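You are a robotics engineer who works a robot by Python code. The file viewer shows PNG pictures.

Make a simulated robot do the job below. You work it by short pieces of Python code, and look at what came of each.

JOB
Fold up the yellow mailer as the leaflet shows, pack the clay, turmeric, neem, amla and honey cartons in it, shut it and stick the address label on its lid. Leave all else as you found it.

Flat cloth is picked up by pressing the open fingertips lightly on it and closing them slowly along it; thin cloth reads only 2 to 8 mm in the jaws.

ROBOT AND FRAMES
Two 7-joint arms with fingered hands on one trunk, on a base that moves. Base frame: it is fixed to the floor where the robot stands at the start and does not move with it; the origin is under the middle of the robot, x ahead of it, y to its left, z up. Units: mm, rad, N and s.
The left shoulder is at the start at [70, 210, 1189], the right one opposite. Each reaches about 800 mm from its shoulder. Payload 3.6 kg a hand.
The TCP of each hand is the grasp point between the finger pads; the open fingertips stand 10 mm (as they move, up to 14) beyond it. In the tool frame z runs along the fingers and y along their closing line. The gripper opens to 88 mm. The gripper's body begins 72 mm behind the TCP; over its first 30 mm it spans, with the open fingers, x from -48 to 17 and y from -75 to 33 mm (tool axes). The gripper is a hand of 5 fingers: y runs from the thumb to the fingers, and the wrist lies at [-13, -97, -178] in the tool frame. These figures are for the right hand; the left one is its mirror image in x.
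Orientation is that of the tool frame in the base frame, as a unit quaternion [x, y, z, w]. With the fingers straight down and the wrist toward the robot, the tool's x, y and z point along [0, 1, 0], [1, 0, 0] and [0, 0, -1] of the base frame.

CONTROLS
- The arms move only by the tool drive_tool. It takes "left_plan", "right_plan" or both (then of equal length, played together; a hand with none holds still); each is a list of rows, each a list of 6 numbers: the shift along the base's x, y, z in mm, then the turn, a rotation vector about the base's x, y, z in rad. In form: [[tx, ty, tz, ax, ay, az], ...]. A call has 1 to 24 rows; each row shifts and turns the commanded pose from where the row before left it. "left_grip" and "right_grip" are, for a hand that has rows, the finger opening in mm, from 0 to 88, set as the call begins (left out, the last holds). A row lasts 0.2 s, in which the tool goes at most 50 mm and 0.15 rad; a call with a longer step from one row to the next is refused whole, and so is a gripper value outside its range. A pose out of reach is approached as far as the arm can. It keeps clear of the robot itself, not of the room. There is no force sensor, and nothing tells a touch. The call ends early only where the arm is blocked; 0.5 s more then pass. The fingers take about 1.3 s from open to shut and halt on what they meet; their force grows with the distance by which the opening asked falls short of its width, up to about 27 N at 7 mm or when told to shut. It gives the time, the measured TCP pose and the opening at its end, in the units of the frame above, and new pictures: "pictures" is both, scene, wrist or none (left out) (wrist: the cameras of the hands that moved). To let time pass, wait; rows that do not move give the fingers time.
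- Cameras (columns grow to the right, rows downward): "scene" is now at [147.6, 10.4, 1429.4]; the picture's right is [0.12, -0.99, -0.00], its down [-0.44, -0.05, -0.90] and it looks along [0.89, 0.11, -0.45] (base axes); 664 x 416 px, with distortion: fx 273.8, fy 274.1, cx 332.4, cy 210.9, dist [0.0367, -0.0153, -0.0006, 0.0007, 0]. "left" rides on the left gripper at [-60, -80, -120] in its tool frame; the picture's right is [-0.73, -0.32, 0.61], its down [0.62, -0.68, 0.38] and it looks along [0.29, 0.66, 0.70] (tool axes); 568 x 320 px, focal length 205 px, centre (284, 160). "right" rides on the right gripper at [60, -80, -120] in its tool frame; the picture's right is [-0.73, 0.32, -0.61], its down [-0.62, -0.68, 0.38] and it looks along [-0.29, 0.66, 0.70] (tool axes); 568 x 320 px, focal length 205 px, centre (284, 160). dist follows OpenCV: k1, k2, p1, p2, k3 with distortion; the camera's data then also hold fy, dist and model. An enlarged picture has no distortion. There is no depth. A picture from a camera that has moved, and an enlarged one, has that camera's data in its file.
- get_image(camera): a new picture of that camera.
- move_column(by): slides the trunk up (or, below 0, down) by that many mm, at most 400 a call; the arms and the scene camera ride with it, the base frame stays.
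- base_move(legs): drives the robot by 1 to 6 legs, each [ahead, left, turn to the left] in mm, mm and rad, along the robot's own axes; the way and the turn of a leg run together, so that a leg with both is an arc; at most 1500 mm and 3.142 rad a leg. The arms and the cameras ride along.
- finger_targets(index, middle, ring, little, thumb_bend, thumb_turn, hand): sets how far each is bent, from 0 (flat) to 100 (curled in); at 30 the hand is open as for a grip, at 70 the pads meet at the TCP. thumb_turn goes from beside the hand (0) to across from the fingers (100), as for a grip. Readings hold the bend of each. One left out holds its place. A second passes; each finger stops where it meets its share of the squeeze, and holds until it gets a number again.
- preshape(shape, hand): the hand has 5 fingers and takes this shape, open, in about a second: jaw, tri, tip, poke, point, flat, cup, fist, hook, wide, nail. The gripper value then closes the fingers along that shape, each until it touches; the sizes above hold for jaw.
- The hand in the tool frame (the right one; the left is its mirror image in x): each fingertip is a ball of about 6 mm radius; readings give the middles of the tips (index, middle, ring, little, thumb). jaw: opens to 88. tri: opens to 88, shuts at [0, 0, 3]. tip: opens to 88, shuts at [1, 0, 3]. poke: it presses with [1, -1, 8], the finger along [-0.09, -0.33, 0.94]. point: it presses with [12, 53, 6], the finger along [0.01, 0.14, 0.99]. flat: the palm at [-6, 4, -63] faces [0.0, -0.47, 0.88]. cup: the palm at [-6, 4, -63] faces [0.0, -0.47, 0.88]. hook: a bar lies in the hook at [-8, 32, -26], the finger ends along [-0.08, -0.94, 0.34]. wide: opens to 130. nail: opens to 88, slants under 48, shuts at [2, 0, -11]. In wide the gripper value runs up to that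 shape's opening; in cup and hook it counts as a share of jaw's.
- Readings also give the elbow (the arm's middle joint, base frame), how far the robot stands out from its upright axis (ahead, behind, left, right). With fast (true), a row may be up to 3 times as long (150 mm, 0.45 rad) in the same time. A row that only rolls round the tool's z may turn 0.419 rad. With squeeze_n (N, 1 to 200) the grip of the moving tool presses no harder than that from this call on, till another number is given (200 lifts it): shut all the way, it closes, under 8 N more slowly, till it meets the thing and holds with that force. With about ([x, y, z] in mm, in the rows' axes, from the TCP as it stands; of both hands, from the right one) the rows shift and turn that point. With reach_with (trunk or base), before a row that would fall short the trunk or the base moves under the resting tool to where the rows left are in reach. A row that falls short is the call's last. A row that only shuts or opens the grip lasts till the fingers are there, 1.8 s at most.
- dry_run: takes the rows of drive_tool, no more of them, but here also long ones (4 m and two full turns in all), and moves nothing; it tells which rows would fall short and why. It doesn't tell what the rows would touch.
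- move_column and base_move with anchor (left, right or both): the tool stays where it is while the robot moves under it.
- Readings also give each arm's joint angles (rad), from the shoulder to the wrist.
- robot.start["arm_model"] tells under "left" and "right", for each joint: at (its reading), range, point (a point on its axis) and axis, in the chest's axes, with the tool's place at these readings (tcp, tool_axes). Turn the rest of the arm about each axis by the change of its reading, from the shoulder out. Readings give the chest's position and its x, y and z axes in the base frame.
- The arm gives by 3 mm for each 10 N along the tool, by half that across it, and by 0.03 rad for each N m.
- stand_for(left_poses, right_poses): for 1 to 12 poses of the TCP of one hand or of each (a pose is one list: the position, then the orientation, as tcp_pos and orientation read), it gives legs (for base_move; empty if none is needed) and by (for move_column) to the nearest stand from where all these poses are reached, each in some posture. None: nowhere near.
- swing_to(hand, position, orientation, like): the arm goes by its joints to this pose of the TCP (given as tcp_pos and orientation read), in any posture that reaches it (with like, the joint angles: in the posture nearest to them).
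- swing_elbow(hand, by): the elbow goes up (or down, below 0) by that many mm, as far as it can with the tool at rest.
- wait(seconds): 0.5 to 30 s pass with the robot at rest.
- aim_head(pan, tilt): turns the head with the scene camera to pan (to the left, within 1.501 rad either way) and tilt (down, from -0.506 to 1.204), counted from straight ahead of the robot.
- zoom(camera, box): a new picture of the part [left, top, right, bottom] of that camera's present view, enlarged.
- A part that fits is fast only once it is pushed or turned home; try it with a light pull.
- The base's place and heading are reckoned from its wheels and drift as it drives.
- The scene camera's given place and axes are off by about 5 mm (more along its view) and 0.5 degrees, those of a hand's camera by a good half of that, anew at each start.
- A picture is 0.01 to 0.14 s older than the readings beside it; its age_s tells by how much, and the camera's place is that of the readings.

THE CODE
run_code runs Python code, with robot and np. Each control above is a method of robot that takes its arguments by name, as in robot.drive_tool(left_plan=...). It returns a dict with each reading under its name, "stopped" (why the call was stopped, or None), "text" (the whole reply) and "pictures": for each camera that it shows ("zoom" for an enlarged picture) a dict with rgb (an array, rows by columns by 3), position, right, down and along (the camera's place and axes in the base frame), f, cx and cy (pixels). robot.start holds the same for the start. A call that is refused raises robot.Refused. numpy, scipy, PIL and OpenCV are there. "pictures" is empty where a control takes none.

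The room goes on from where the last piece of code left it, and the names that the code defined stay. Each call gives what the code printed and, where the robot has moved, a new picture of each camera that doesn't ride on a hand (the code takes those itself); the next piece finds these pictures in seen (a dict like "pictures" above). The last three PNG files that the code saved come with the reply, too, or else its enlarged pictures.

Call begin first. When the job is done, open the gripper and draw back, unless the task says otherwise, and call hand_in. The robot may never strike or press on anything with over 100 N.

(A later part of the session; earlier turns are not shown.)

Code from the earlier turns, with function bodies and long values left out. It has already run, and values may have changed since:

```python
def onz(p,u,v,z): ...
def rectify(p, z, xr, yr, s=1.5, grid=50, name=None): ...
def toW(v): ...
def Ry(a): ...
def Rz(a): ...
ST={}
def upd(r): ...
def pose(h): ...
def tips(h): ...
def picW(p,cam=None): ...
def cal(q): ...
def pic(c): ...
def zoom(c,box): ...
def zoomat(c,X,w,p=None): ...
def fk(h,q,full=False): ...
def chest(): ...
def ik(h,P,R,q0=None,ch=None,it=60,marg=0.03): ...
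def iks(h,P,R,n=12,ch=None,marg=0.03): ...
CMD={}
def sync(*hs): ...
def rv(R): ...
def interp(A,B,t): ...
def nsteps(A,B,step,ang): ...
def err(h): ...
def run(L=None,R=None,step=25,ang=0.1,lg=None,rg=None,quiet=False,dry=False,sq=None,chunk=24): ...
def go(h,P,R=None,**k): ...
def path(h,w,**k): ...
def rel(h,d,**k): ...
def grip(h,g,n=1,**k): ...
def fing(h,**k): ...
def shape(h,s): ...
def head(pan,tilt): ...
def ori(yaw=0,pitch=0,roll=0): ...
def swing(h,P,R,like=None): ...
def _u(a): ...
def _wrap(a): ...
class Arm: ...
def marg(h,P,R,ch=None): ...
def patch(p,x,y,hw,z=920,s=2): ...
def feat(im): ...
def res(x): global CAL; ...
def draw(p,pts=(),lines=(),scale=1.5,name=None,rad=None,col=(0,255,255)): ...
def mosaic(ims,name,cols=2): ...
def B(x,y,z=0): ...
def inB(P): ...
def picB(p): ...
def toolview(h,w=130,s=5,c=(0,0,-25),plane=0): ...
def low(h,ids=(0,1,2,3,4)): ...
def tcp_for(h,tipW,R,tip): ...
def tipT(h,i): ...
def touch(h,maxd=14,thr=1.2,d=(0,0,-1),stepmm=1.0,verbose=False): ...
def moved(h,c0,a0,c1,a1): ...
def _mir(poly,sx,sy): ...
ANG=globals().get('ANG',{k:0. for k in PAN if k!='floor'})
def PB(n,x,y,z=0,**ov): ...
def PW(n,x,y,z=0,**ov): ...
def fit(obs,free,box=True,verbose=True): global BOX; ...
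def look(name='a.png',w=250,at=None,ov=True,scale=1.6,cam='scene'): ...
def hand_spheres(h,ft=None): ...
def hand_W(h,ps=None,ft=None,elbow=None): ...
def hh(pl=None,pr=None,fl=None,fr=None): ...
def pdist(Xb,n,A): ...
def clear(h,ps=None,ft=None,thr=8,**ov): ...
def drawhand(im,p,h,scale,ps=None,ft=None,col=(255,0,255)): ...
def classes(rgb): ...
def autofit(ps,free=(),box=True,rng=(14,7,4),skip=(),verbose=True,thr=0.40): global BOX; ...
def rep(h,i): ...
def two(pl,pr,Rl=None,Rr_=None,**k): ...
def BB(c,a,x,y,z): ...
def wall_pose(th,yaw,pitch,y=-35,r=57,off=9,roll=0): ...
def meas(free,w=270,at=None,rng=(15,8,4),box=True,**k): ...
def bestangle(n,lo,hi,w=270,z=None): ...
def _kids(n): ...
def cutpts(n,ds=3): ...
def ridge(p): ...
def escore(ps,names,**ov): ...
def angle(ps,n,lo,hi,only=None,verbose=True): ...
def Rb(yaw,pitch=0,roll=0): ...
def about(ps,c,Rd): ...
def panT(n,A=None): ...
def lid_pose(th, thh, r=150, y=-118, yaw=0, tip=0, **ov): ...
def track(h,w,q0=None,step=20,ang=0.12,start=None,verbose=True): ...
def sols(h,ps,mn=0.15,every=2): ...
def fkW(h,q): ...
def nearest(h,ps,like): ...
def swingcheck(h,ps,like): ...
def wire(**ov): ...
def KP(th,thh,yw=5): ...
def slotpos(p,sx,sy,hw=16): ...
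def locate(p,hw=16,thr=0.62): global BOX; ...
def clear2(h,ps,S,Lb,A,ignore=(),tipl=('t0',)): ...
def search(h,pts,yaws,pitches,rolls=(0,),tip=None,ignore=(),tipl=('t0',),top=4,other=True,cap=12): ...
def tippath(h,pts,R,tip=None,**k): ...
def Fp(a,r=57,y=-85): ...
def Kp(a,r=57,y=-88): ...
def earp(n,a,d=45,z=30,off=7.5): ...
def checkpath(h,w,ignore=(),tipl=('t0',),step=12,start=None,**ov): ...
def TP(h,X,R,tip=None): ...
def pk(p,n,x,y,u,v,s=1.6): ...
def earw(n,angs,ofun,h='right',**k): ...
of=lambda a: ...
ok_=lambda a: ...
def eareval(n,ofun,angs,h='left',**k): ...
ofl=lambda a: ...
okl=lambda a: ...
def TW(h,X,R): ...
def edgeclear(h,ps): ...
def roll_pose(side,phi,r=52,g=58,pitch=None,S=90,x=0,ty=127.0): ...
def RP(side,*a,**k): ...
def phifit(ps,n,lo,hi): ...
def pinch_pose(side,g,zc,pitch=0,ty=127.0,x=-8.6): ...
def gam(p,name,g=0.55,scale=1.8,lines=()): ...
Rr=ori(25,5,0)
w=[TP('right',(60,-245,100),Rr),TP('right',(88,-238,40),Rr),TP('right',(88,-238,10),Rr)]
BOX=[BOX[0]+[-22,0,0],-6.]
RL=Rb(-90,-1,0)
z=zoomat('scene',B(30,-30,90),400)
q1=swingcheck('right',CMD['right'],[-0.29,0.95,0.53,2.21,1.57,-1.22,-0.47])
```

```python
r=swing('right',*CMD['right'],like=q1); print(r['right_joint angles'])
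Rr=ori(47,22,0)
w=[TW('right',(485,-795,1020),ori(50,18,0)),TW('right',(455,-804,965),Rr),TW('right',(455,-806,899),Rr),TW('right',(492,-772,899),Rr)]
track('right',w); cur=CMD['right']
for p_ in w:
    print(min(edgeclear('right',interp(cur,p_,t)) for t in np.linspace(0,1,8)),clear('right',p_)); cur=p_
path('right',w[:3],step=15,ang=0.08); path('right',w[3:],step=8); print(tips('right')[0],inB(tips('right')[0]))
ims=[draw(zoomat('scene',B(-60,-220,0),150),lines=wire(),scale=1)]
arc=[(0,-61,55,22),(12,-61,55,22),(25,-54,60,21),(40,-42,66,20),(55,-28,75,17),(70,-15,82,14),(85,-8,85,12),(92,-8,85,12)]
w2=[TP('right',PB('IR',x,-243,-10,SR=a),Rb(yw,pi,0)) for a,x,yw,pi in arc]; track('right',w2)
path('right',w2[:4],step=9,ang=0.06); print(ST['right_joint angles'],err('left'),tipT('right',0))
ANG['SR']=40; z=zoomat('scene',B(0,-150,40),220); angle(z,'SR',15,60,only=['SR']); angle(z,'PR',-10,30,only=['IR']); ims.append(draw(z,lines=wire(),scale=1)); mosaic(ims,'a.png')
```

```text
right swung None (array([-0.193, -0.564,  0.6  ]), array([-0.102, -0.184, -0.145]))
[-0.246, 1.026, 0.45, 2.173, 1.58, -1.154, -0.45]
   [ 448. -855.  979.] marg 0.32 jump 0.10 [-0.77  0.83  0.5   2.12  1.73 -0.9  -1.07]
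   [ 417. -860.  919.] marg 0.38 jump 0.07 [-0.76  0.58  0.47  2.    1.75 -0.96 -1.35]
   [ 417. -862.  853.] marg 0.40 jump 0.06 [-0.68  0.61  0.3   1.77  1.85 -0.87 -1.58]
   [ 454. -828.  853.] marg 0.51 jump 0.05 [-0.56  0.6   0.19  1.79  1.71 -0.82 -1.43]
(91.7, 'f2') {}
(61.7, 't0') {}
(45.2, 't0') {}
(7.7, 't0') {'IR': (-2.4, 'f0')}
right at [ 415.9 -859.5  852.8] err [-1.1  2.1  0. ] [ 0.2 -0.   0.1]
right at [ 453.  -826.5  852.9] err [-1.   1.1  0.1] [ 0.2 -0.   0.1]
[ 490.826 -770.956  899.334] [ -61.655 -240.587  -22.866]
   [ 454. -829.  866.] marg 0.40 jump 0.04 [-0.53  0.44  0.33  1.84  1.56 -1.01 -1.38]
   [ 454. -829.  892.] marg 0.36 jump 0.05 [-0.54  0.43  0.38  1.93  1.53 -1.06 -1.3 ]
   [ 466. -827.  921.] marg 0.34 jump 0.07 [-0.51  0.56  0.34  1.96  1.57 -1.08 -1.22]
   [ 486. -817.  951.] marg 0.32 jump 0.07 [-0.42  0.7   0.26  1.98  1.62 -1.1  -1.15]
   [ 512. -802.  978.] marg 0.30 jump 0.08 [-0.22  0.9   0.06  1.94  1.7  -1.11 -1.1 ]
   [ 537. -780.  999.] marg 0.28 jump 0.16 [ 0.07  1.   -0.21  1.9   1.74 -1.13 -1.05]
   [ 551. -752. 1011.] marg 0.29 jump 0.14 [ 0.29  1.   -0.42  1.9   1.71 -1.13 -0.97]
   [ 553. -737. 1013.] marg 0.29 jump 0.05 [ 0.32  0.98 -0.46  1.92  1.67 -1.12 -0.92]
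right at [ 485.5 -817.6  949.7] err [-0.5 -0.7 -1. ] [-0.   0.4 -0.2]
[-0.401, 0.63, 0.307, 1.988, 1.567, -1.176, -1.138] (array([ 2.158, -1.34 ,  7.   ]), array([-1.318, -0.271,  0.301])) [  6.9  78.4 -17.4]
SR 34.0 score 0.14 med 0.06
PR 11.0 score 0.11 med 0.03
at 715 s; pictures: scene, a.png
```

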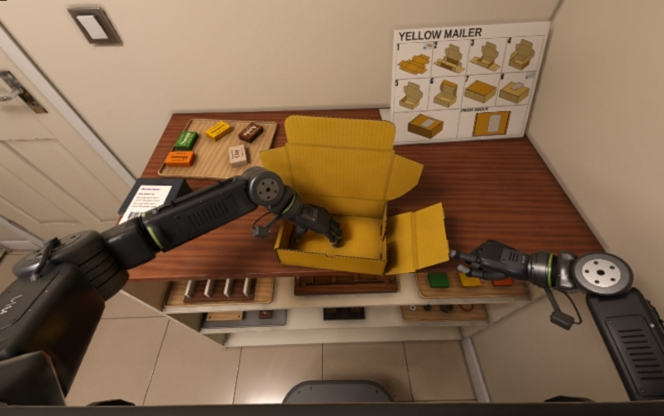

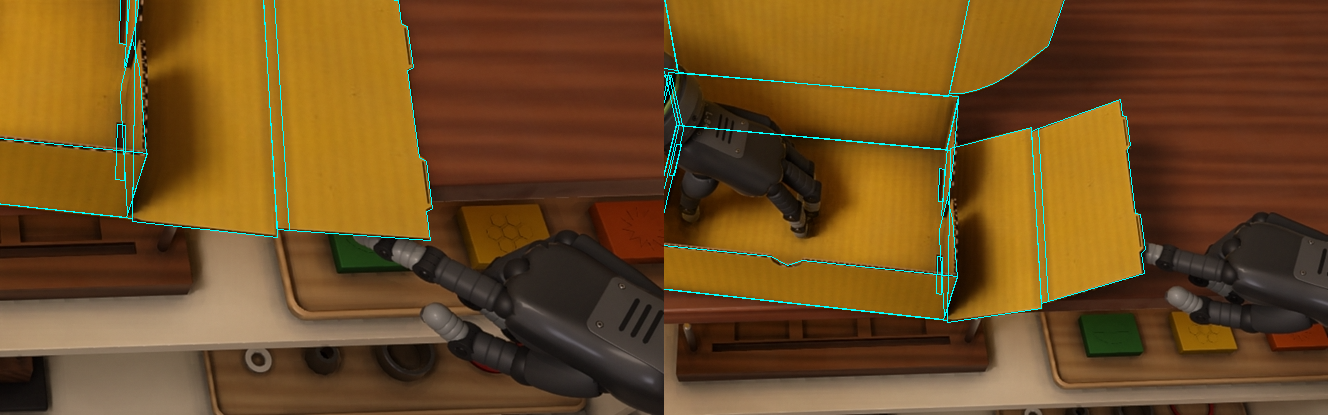

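```python
path('right',w2[4:6],step=9,ang=0.06)
z=zoomat('scene',B(0,-130,60),220); angle(z,'SR',50,90,only=['SR']); angle(z,'PR',-10,30,only=['IR']); ims=[draw(z,lines=wire(),scale=1)]
path('right',w2[6:],step=7,ang=0.06); print(err('left'),tipT('right',0))
z=zoomat('scene',B(0,-120,60),220); angle(z,'SR',70,100,only=['SR']); angle(z,'PR',-10,30,only=['IR']); ims.append(draw(z,lines=wire(),scale=1))
ims.append(draw(pic('left'),lines=wire(),scale=1.17))
w=[TP('right',PB('IR',-8,-243,-10,SR=a),Rb(85,12,0)) for a in(75,55)]
w.append((w[-1][0]+Rz(BOX[1])@[0,-35,20],Rb(88,25,0)))
path('right',w,step=14)
shape('right','jaw'); grip('right',58,quiet=True); robot.wait(seconds=0.5); s=pic('scene'); print(ST['right_fingertips'],ST['right_grip_width'])
z=zoomat('scene',B(0,-130,60),240); angle(z,'SR',40,90,only=['SR']); angle(z,'PR',-10,30,only=['IR']); angle(z,'F',80,100,only=['F']); ims.append(draw(z,lines=wire(),scale=1)); mosaic(ims,'a.png')
def roll_pose(side,phi,r=52,g=58,pitch=None,S=90,x=0,ty=127.0):
    n='L' if side>0 else 'R'
    f=PB('I'+n,x,side*(196+r),-7.5,**{'S'+n:S,'P'+n:phi/2,'I'+n:phi/2}); sp=g+12
    if pitch is None:
        dy=ty-abs(f[1]); pitch=np.degrees(np.arccos(min(1,dy/sp)))
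    R=Rb(-90*side,pitch,0); tip=np.array([side*8.6,sp/2,3.0])
    return (B(*f)-R@tip,R),pitch
w=[RP(-1,0,50,pitch=38,S=44),RP(-1,0,50,pitch=38,S=65),RP(-1,0,50,pitch=40,S=80),RP(-1,0,50,pitch=40,S=91),RP(-1,20,50,pitch=42),RP(-1,40,50,pitch=42),RP(-1,60,50,pitch=40),RP(-1,72,51),RP(-1,84,52)]
checkpath('right',w[:1]); track('right',w)
```

```text
right at [ 536.8 -780.7  998.8] err [ 0.2 -0.8 -0.5] [ 0.1  0.2 -0.1]
SR 90.0 score 0.13 med 0.05
PR 12.0 score 0.10 med 0.03
right at [ 552.9 -736.8 1012.2] err [-0.2 -0.3 -0.8] [ 0.2  0.  -0.1]
(array([ 2.253, -1.055,  7.3  ]), array([-1.567, -0.331,  0.186])) [  3.7  84.8 -25.2]
SR 93.0 score 0.23 med 0.08
PR 6.0 score 0.21 med 0.04
right at [ 530.8 -842.7  999.4] err [-1.6  0.3 -0.6] [ 0.1 -0.  -0. ]
[[5.5, 35.4, 3.6], [-8.6, 35.2, 2.4], [-23.1, 35.5, 0.0], [-36.1, 37.3, -10.8], [-0.1, -34.8, 3.2]] 60.6
SR 51.0 score 0.15 med 0.06
PR 4.0 score 0.09 med 0.02
F 92.0 score 0.26 med 0.03
    ((8.3, 'IR', 'f1'), 194, 0.42)
   [ 543. -782.  986.] marg 0.17 jump 0.07 [ 0.16  0.98 -0.4   1.54  2.34 -1.21 -1.68]
   [ 548. -746. 1015.] marg 0.27 jump 0.07 [ 0.21  1.01 -0.46  1.68  2.34 -1.09 -1.57]
   [ 552. -715. 1026.] marg 0.35 jump 0.03 [ 0.25  0.97 -0.5   1.73  2.32 -1.03 -1.52]
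   [ 555. -690. 1030.] marg 0.41 jump 0.03 [ 0.29  0.93 -0.54  1.76  2.27 -0.98 -1.46]
   [ 557. -674. 1028.] marg 0.46 jump 0.04 [ 0.31  0.9  -0.57  1.75  2.28 -0.95 -1.48]
   [ 559. -656. 1021.] marg 0.49 jump 0.04 [ 0.33  0.87 -0.61  1.75  2.25 -0.92 -1.47]
   [ 561. -643. 1010.] marg 0.52 jump 0.08 [ 0.35  0.83 -0.65  1.75  2.17 -0.9  -1.43]
   [ 562. -638. 1005.] marg 0.56 jump 0.13 [ 0.43  0.86 -0.74  1.79  2.05 -0.85 -1.3 ]
   [ 562. -635.  999.] marg 0.57 jump 0.13 [ 0.54  0.88 -0.84  1.83  1.86 -0.84 -1.08]
at 725 s; pictures: scene, a.png
```

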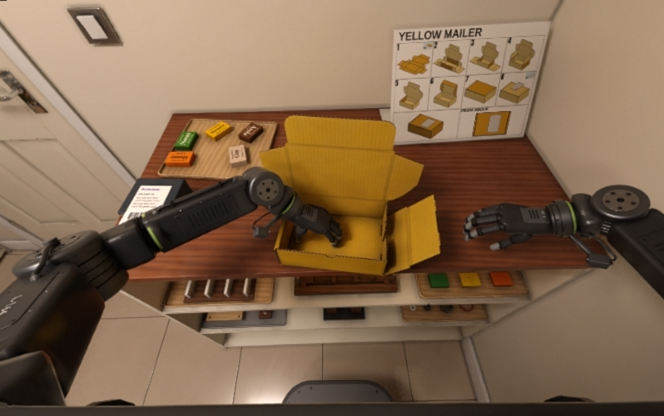

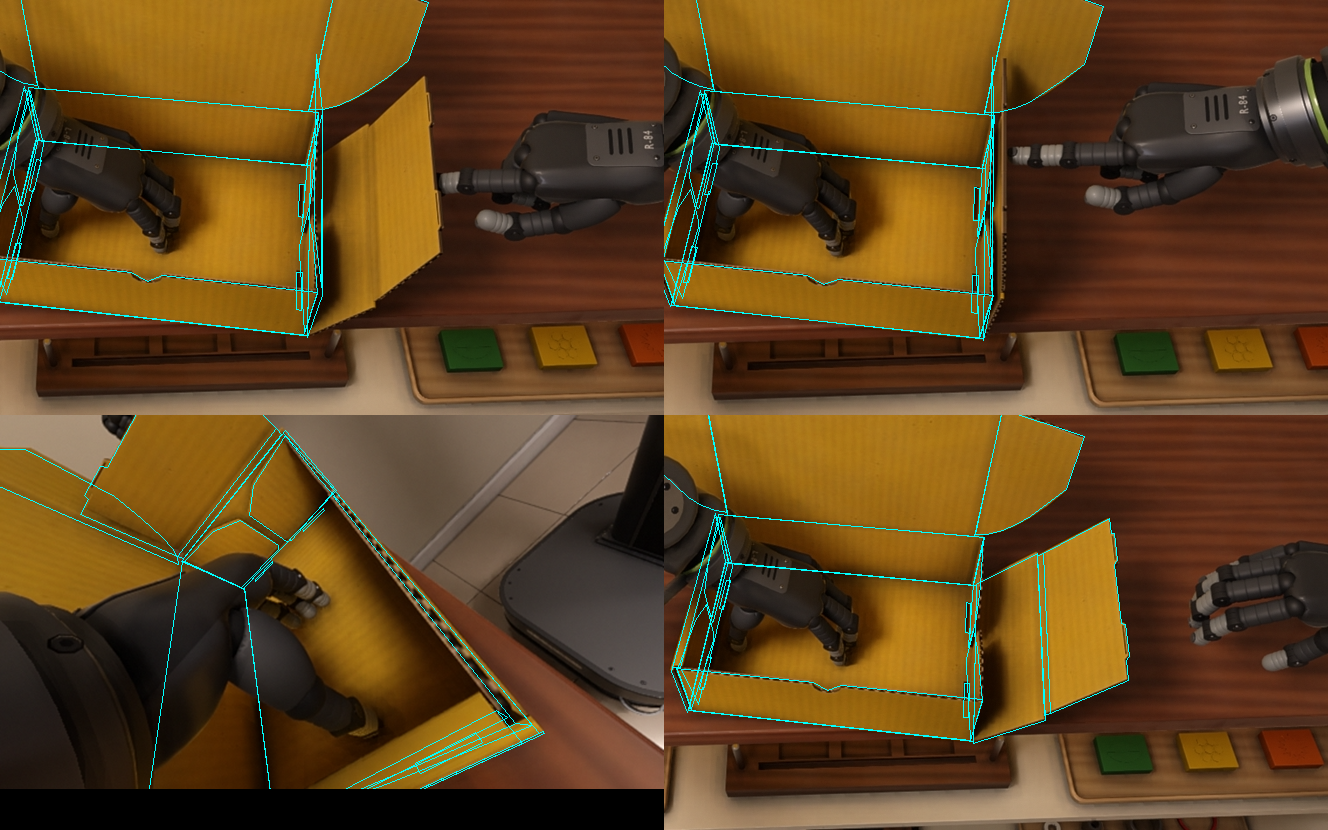

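```python
path('right',w,step=10,ang=0.06); ANG['SR']=91
z=zoomat('scene',B(0,-100,60),200); pl=pic('left'); phifit([z,pl],'R',40,120); ims=[draw(z,lines=wire(),scale=1),draw(pl,lines=wire(),scale=1.17)]
if 70<ANG['PR']*2<100:
    path('right',[RP(-1,95,52,pitch=20),RP(-1,105,52,pitch=15),RP(-1,115,52,pitch=10)],step=5,ang=0.05); print(inB(tips('right')).round(),err('left'))
    z=zoomat('scene',B(0,-100,50),170); pl=pic('left'); phifit([z,pl],'R',80,140); ims+=[draw(z,lines=wire(),scale=1),draw(zoomat('left',B(0,-100,50),260),lines=wire(),scale=1.17)]
mosaic(ims,'a.png')
```

```text
right at [ 561.8 -636.9  999.4] err [-0.2 -1.9  0.4] [ 0.2 -0.   0.1]
phi 80.5 0.28 0.11
right at [ 561.5 -637.9  979.3] err [-0.3 -1.4  0.7] [0.3 0.1 0.3]
[[ -14.  -65.   61.]
 [   0.  -66.   60.]
 [  14.  -65.   63.]
 [  27.  -65.   74.]
 [  -8. -134.   48.]] (array([ 2.126, -1.118,  7.1  ]), array([-1.455, -0.357,  0.3  ]))
phi 113.0 0.2 0.11
at 734 s; pictures: scene, a.png
```

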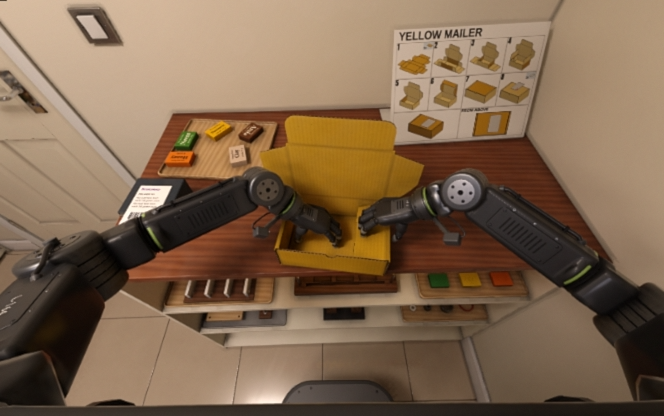

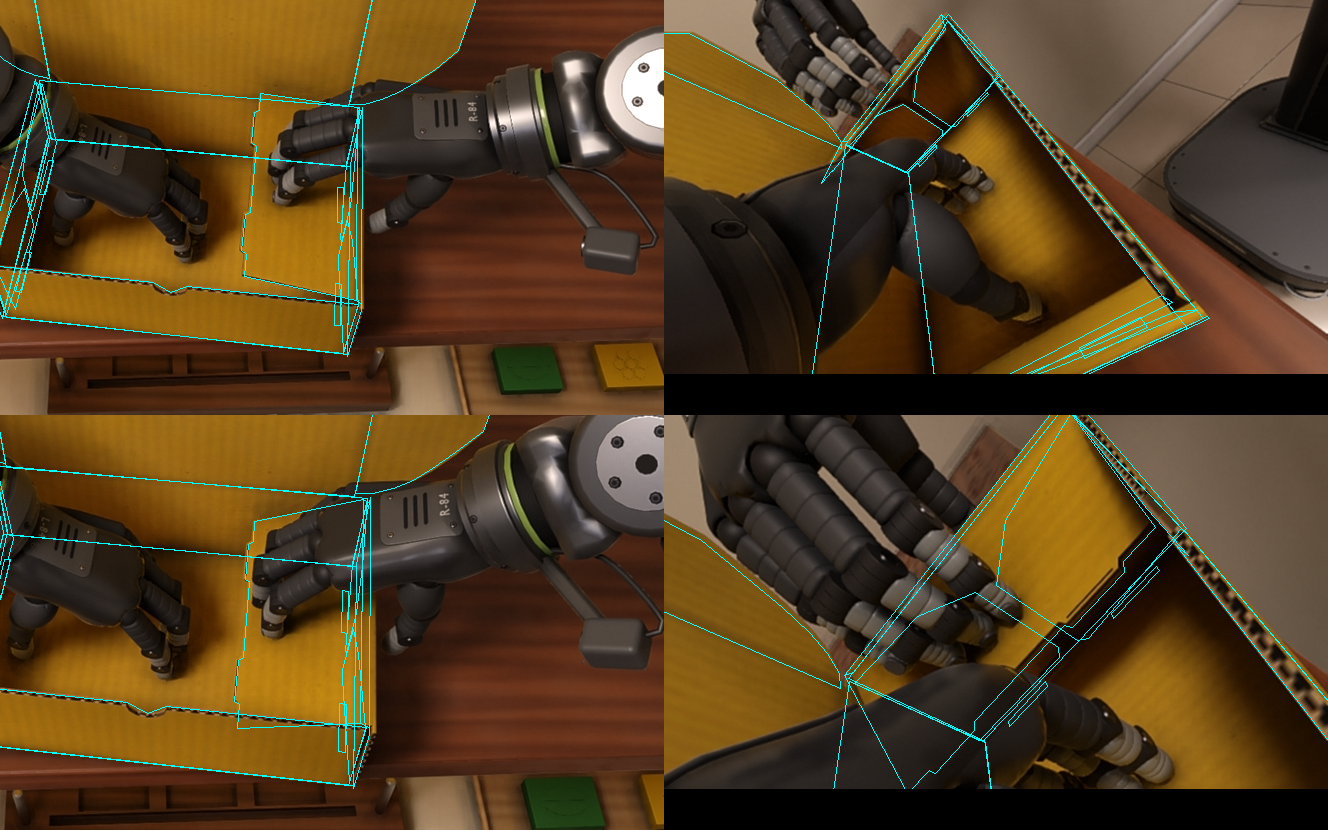

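```python
for g,zc,pi in[(50,46,4),(40,38,0),(32,30,-2),(27,20,0),(26,13,0),(16,12,0),(8,12,0),(0,12,0)]:
    ps=pinch_pose(-1,max(g,9),zc,pi,ty=127 if g>20 else 126); path('right',[ps],step=4,ang=0.05,quiet=True)
    if g!=26: grip('right',g,quiet=True)
    T=inB(tips('right')); print(g,ST['right_grip_width'],T[1].round(1),T[4].round(1),err('right')[1].round(1))
robot.wait(seconds=0.5); s=pic('scene'); print(ST['right_grip_width'])
ims=[gam(zoomat('left',B(-45,-106,3),80),None,0.5,1.15),gam(zoomat('scene',B(-40,-112,40),100),None,0.6,1)]
mosaic(ims,'a.png')
```

```text
50 48.9 [  0.8 -65.3  50.5] [  -7.5 -127.9   48. ] [0.1 0.2 0.2]
40 36.7 [  0.3 -76.1  38.3] [  -7.9 -125.    39.3] [ 0.1 -0.   0.2]
32 27.7 [ -0.3 -86.3  26.8] [  -9.9 -124.5   29.4] [0.1 0.2 0.1]
27 28.1 [ -0.1 -88.3  19.8] [  -9.7 -128.6   20.8] [0.3 0.2 0. ]
26 29.7 [ -1.1 -87.6  15. ] [  -9.5 -127.9   15.1] [0.3 0.2 0. ]
16 19.0 [  0.6 -98.7  12.7] [  -9.6 -123.1   14.3] [ 0.2 -0.1  0.2]
8 12.0 [  -0.1 -104.2   12.1] [ -10.6 -121.2   14.4] [0.2 0.1 0. ]
0 10.3 [  -1.7 -105.4   13.6] [  -9.6 -121.2   14.9] [0.1 0.1 0.4]
10.3
at 752 s; pictures: scene, a.png
```

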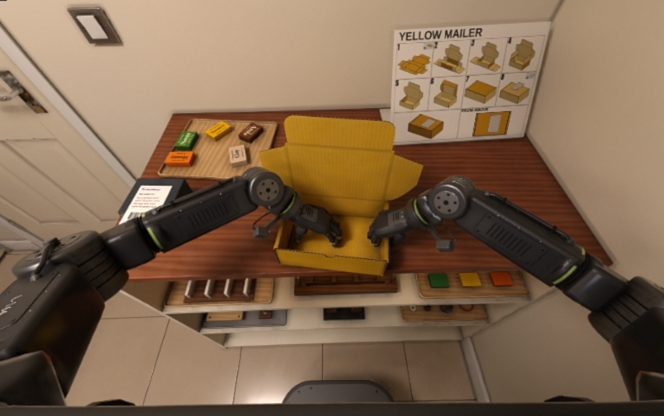

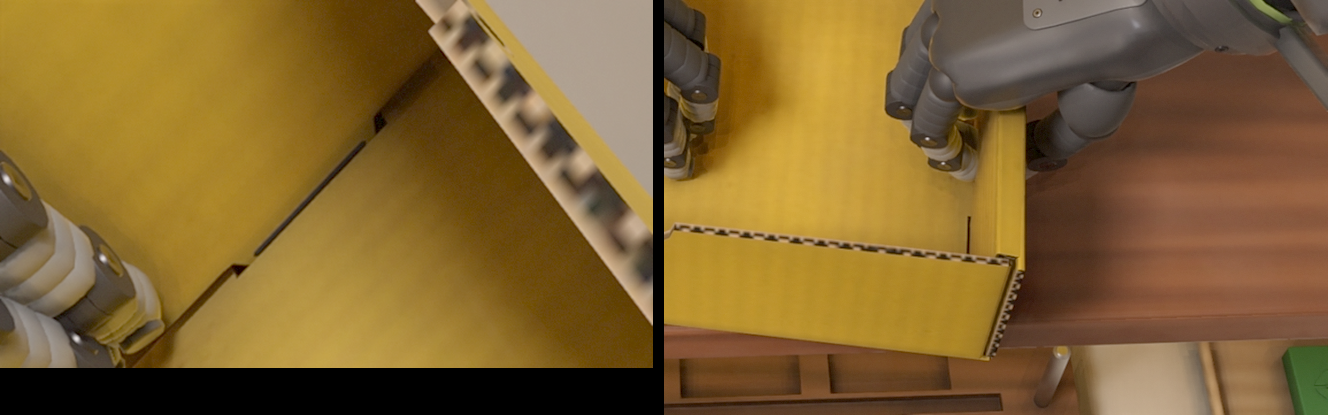

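```python
rel('right',[0,0,-4],step=2); print(ST['right_grip_width'])
ims=[gam(zoomat('left',B(-45,-106,3),80),None,0.5,1.15)]
grip('right',18,quiet=True); robot.wait(seconds=0.5); ims.append(gam(zoomat('left',B(-45,-106,3),80),None,0.5,1.15))
grip('right',40,quiet=True); robot.wait(seconds=1); ims.append(gam(zoomat('left',B(-45,-106,3),80),None,0.5,1.15))
ims.append(gam(zoomat('scene',B(-20,-112,40),110),None,0.6,1))
mosaic(ims,'a.png')
```

```text
right at [ 558.6 -654.   937.3] err [-1.  -0.3  4.1] [ 0.2 -0.1  0.4]
10.2
at 756 s; pictures: scene, a.png
```

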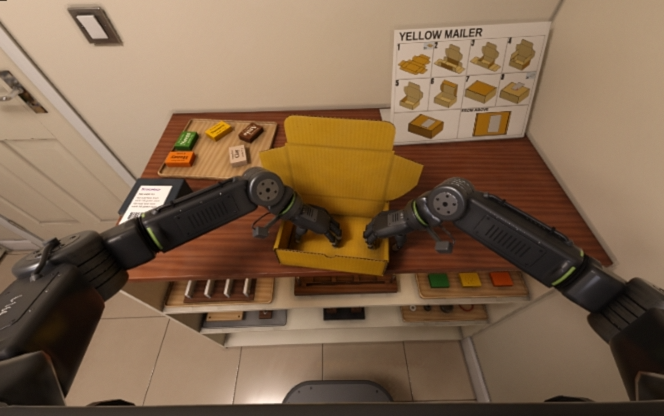

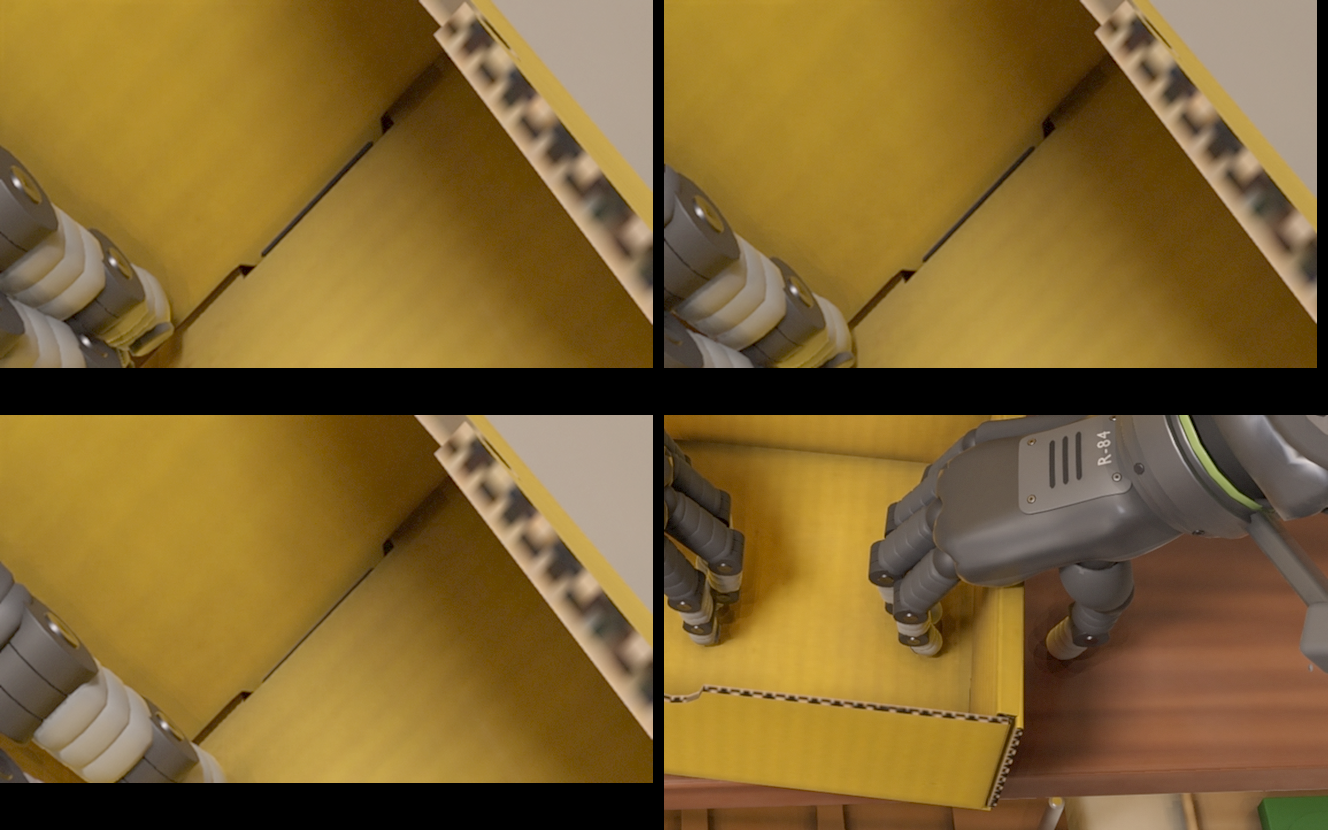

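```python
ANG.update(SR=90,PR=89,IR=89,FR=90,FL=90,KR=90,KL=90)
rel('right',[0,0,100],step=15); go('right',[540,-850,1100],ori(50,10,0),step=25)
RL=Rb(-90,-1,0); go('left',B(-15,42,20),RL,step=6)
for x in(15,20,25): print(x,clear('left',(B(x,25,20),RL),thr=8))
```

```text
right at [ 558.6 -653.5 1034.2] err [-0.9  0.2  1. ] [ 0.1 -0.   0. ]
right at [ 540.  -850.3 1099.1] err [-0.  -0.3 -0.9] [0.2 0.1 0.1]
left at [ 573.5 -496.1  942.9] err [-0.1  0.7  0.7] [-0.1  0.  -0.2]
15 {}
20 {'lid': (5.4, 'wrist'), 'DL': (4.1, 'wrist')}
25 {'lid': (0.6, 'wrist'), 'T': (7.0, 'wrist'), 'DL': (-0.9, 'wrist')}
at 762 s; pictures: scene
```

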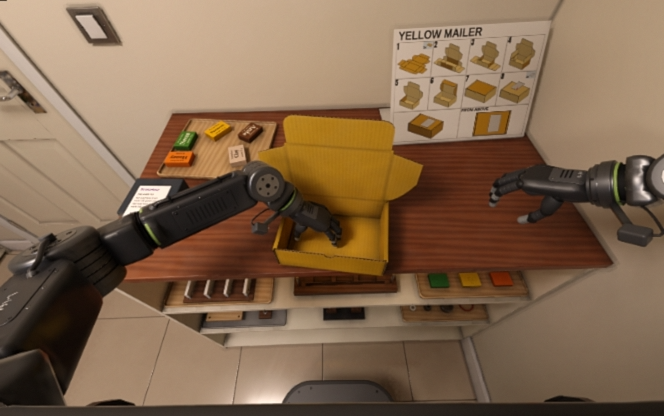

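```python
RL=Rb(-45,5,0)
w=[(B(0,10,20),RL)]; checkpath('left',w); 
for x in(15,20,25): print(x,clear('left',(B(x,0,20),RL),thr=8),inB(np.array(ST['left_fingertips'])@RL.T+B(x,0,20)).round()[1:4])
path('left',w,step=10); go('left',B(20,0,20),step=6); rel('left',[45,0,0],step=6); rel('left',[-25,0,5],step=8)
BOX=[BOX[0]+[42,0,0],-3.]
rel('left',[-10,0,105],step=15); go('left',[560,-330,1130],ori(-45,10,0),step=25)
z=zoomat('scene',B(30,0,90),400); autofit(z,['K'],rng=(25,12,6,4),skip=('FL','FR','KR','KL')); draw(z,lines=wire(),scale=1.6,name='a.png')
```

```text
((7.8, 'floor', 't4'), 274, 0.64)
15 {'floor': (7.8, 't4'), 'K': (0.8, 't3')} [[ 52. -25.  20.]
 [ 63. -14.  24.]
 [ 71.  -4.  38.]]
20 {'floor': (7.8, 't4'), 'K': (-4.2, 't3'), 'lid': (3.8, 'f3')} [[ 57. -25.  20.]
 [ 68. -14.  24.]
 [ 76.  -4.  38.]]
25 {'floor': (7.8, 't4'), 'K': (-6.2, 'f3'), 'lid': (-0.8, 'f3')} [[ 62. -25.  20.]
 [ 73. -14.  24.]
 [ 81.  -4.  38.]]
left at [ 585.5 -530.5  942.4] err [ 1.2 -0.1  0.2] [ 0.1 -0.1  0.4]
left at [ 603.  -542.7  943. ] err [0.2 0.2 0.8] [ 0.2 -0.   0.3]
left at [ 646.6 -543.4  942.6] err [-1.2 -0.5  0.4] [ 0.2 -0.   0.1]
left at [ 623.  -543.7  946.4] err [ 0.1 -0.8 -0.8] [ 0.2 -0.   0.2]
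left at [ 612.8 -544.3 1053.8] err [-0.1 -1.4  1.6] [ 0.2 -0.   0.2]
left at [ 560.9 -331.2 1130.9] err [ 0.9 -1.2  0.9] [-0.   0.2  0.1]
BOX [ 632.  -545.1  922.2] -4.72 {'K': 88.9} n 280 med 0.55
at 774 s; pictures: scene, a.png
```

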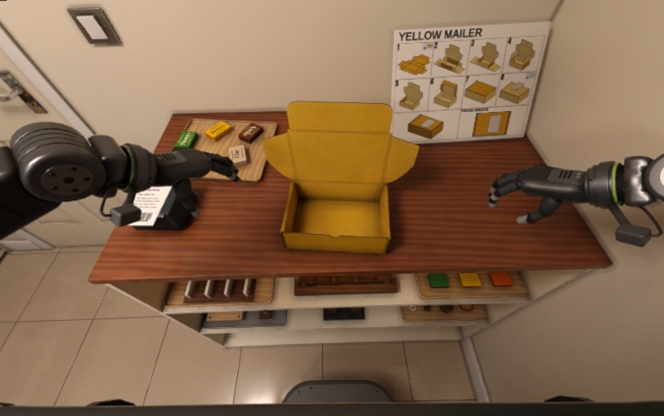

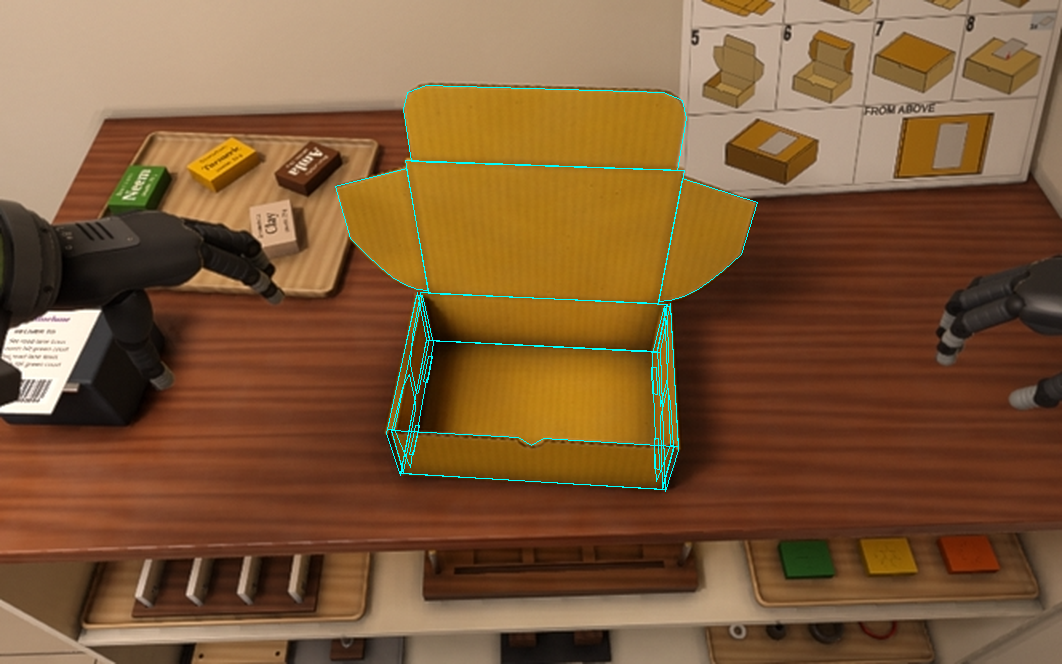

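```python
go('right',[470,-870,1100],ori(75,0,0),step=25)
head(0,1.2); s=pic('scene'); pr=pic('right')
draw(s,scale=1.6,name='a.png'); draw(pr,scale=1.8,name='b.png')
head(0,0.95)
```

```text
right at [ 468.8 -870.9 1098.4] err [-1.2 -0.9 -1.6] [0.1 0.1 0.2]
at 778 s; pictures: scene, a.png, b.png
```

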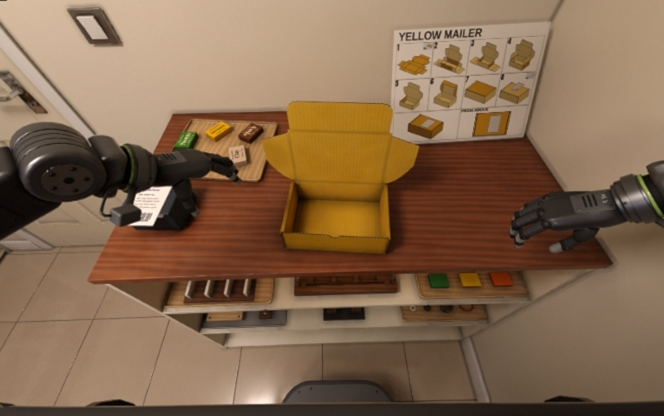

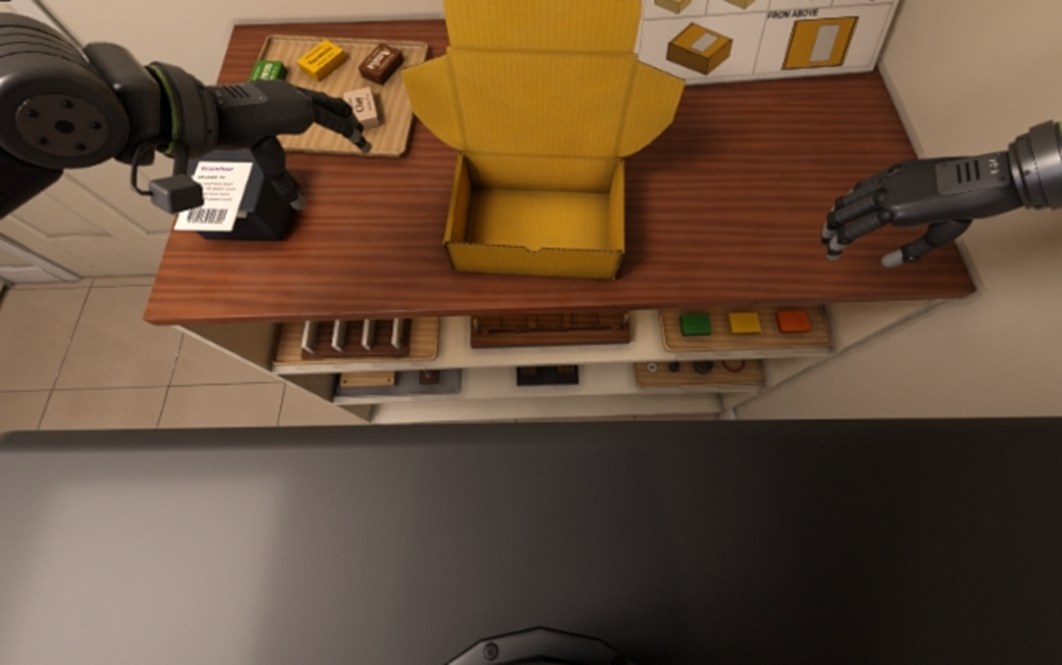

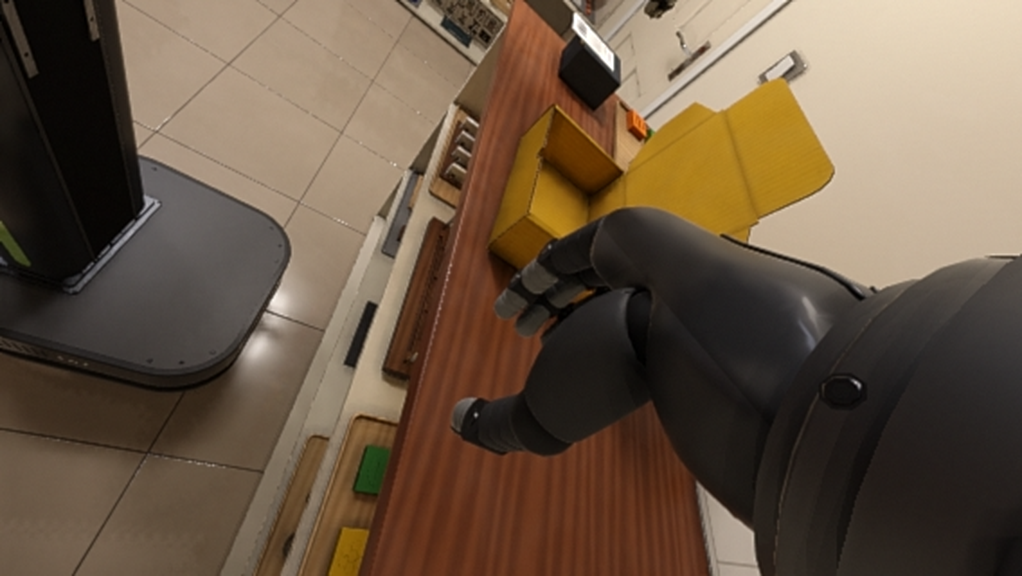

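```python
s=pic('scene')
for zz in(150,250): print(zz,onz(s,340,380,zz),onz(pr,270/1.8,305/1.8,zz))
print('cab foot',onz(s,340,343,0),onz(pr,322/1.8,332/1.8,0))
go('left',[520,-250,1180],ori(-60,0,0),step=25)
s=pic('scene'); zt=zoomat('scene',[930,-180,940],130,s); draw(zt,scale=1.7,name='a.png')
rectify(zt,945,(780,1090),(-360,0),3,20,'b.png')
```

```text
150 [ 355.059 -550.992  150.   ] [ 351.734 -504.497  150.   ]
250 [ 347.505 -550.291  250.   ] [ 355.698 -544.624  250.   ]
cab foot [ 522.016 -555.842    0.   ] [ 507.316 -467.594    0.   ]
left at [ 518.  -249.4 1181.1] err [-2.   0.6  1.1] [-0.3  0.2  0. ]
at 779 s; pictures: scene, a.png, b.png
```

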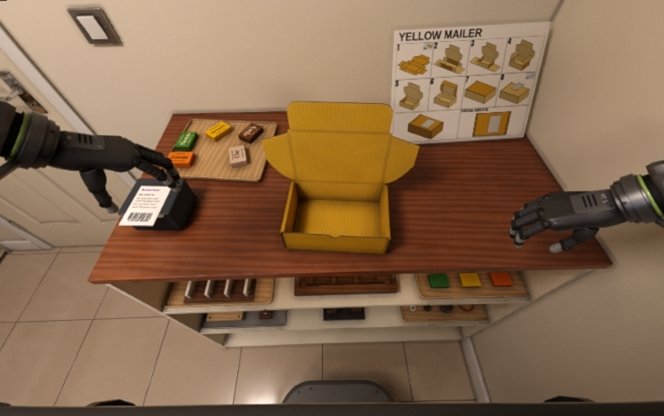

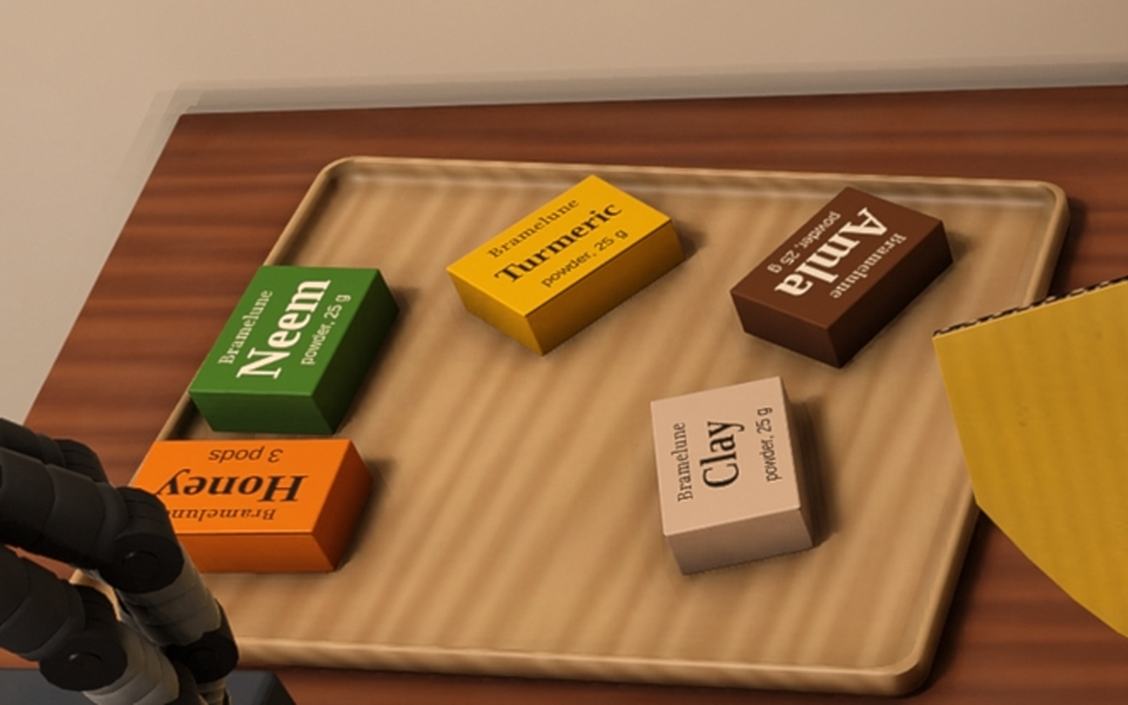

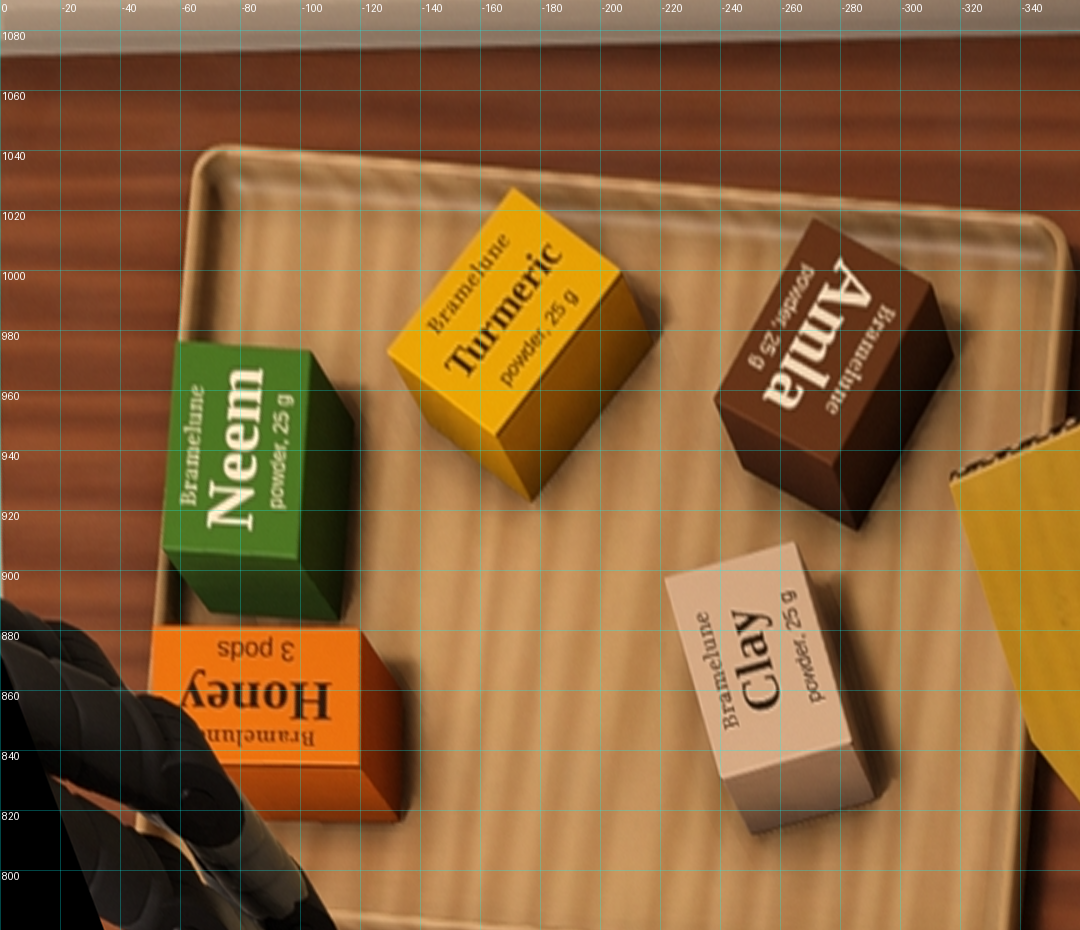

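```python
cp=chest()[0]
outline=[(140,155),(200,183),(260,212),(283,230),(290,255),(283,280),(262,315),(235,352),(205,372),(165,377),(80,358),(0,338)]
pts=np.array([onz(pr,u/1.8,v/1.8,215)[:2]-cp[:2] for u,v in outline]); print(pts.round())
for hd in(-25,-35,-45):
    P_=np.r_[pts,pts*[1,-1]]@Rz(hd)[:2,:2].T; print(hd,P_[:,0].max())
CART={'honey':((858,-85),0),'neem':((940,-79),-3),'turmeric':((986,-168),-38),'amla':((975,-274),-29),'clay':((870,-252),15)}
for hd,cx,cy in[(-35,190,-330),(-35,190,-280),(-45,190,-300),(-25,190,-330)]:
  for cz in(1200,1280):
    ch=(np.array([cx,cy,cz]),Rz(hd))
    print(hd,cx,cy,cz,[round(float(marg('left',[*c_,937],ori(a),ch)),2) for c_,a in CART.values()],[round(float(marg('left',B(*X),Rb(a),ch)),2) for X,a in[((15,0,12),0),((15,-52,110),0),((14,50,12),-90),((-25,-42,12),-90),((-25,-42,110),-90)]])
```

```text
[[-155.  241.]
 [ -36.  242.]
 [ 101.  240.]
 [ 167.  220.]
 [ 212.  159.]
 [ 227.   85.]
 [ 225.  -20.]
 [ 216. -121.]
 [ 187. -178.]
 [ 132. -207.]
 [   6. -212.]
 [ -98. -213.]]
-25 258.8581024148198
-35 264.418589971531
-45 273.79682297715703
-35 190 -330 1200 [0.74, 0.66, 0.68, 0.72, 0.31] [0.2, 0.24, 0.54, 0.64, 0.59]
-35 190 -330 1280 [0.85, 0.87, 0.64, 0.86, 0.39] [0.18, 0.23, 0.65, 0.75, 0.62]
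-35 190 -280 1200 [0.68, 0.62, 0.69, 0.72, 0.26] [0.22, 0.24, 0.67, 0.71, 0.66]
-35 190 -280 1280 [0.7, 0.83, 0.72, 0.84, 0.35] [0.23, 0.24, 0.77, 0.78, 0.72]
-45 190 -300 1200 [0.6, 0.8, 0.69, 0.72, 0.48] [0.16, 0.19, 0.46, 0.57, 0.53]
-45 190 -300 1280 [0.75, 0.92, 0.78, 0.87, 0.31] [0.14, 0.19, 0.58, 0.69, 0.56]
-25 190 -330 1200 [0.54, 0.68, 0.58, 0.73, 0.31] [0.27, 0.29, 0.7, 0.73, 0.69]
-25 190 -330 1280 [0.73, 0.83, -1.0, 0.66, 0.39] [0.23, 0.28, 0.79, 0.76, 0.71]
at 779 s; pictures: none, as the robot has not moved
```

```python
def base(legs):
    r=upd(robot.base_move(legs=legs)); sync(); cp,cR=chest(); print(r['stopped'],cp.round(),np.degrees(np.arctan2(cR[1,0],cR[0,0])).round(1),[l for l in r['text'].split('\n') if 'bump' in l]); return r
base([[0,240,0],[0,0,-0.524]])
cp,cR=chest(); d=cR.T@(np.array([188,-300,cp[2]])-cp); base([[float(d[0]),float(d[1]),0]])
r=upd(robot.move_column(by=-35)); robot.wait(seconds=0.5); head(0.5,0.8); sync(); print(chest()[0],pose('left')[0],pose('right')[0],ST['left_joint angles'])
z=zoomat('scene',B(30,0,90),400); autofit(z,['K'],rng=(25,12,6,4),skip=('FL','FR','KR','KL')); draw(z,lines=wire(),scale=1.6,name='a.png')
```

```text
None [ 123. -298. 1311.] -30.7 []
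None [ 187. -299. 1310.] -30.7 []
[ 190.151 -299.388 1276.1  ] [ 678.211 -249.532 1146.7  ] [ 316.512 -758.298 1064.2  ] [0.829, 1.562, -0.663, 2.142, 1.962, -1.136, -0.51]
BOX [ 628.9 -547.6  922.2] -5.33 {'K': 89.0} n 272 med 0.37
at 787 s; pictures: scene, a.png
```

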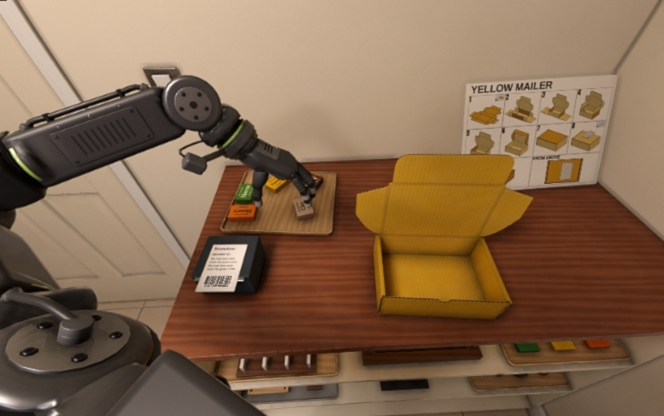

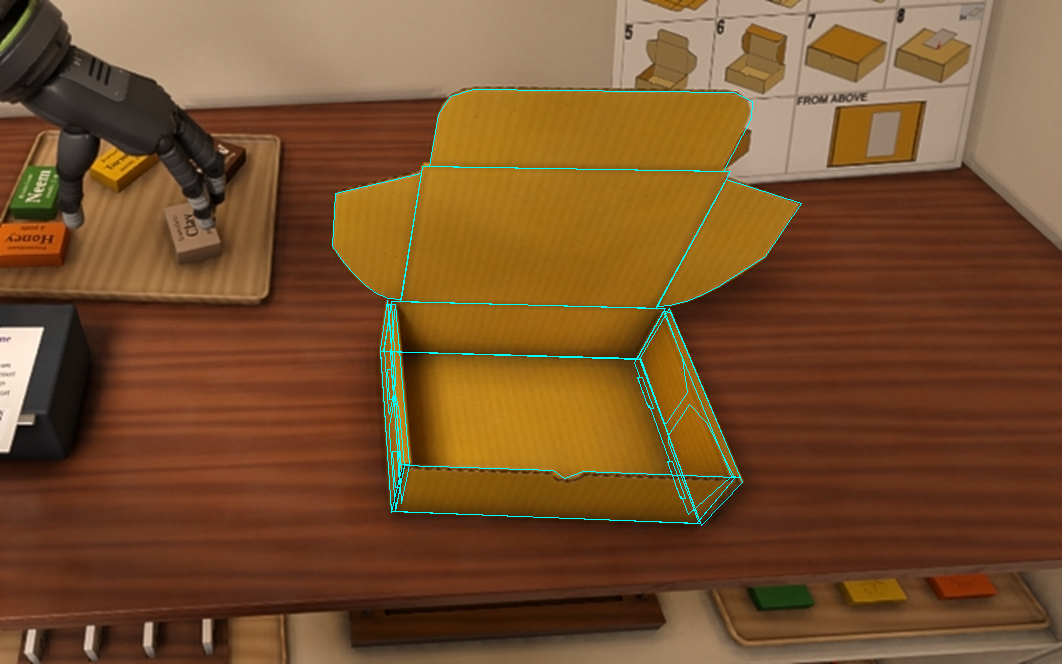

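```python
go('left',[760,-30,1120],ori(-35,5,0),step=25); print(ST['left_joint angles'],toW(ST['left_elbow']))
s=pic('scene'); zt=zoomat('scene',[925,-180,940],130,s); draw(zt,scale=1.7,name='a.png')
rectify(zt,946,(800,1060),(-340,-20),3.3,20,'b.png')
pl=pic('left'); rectify(pl,946,(800,1060),(-340,-20),3.3,20,'c.png')
```

```text
left at [ 758.2  -29.8 1116.5] err [-1.8  0.2 -3.5] [-0.2 -0.1 -0. ]
[0.824, 2.149, -1.161, 1.993, 2.128, -0.49, -0.403] [ 408.691  129.043 1382.8  ]
at 790 s; pictures: scene, a.png, b.png, c.png
```

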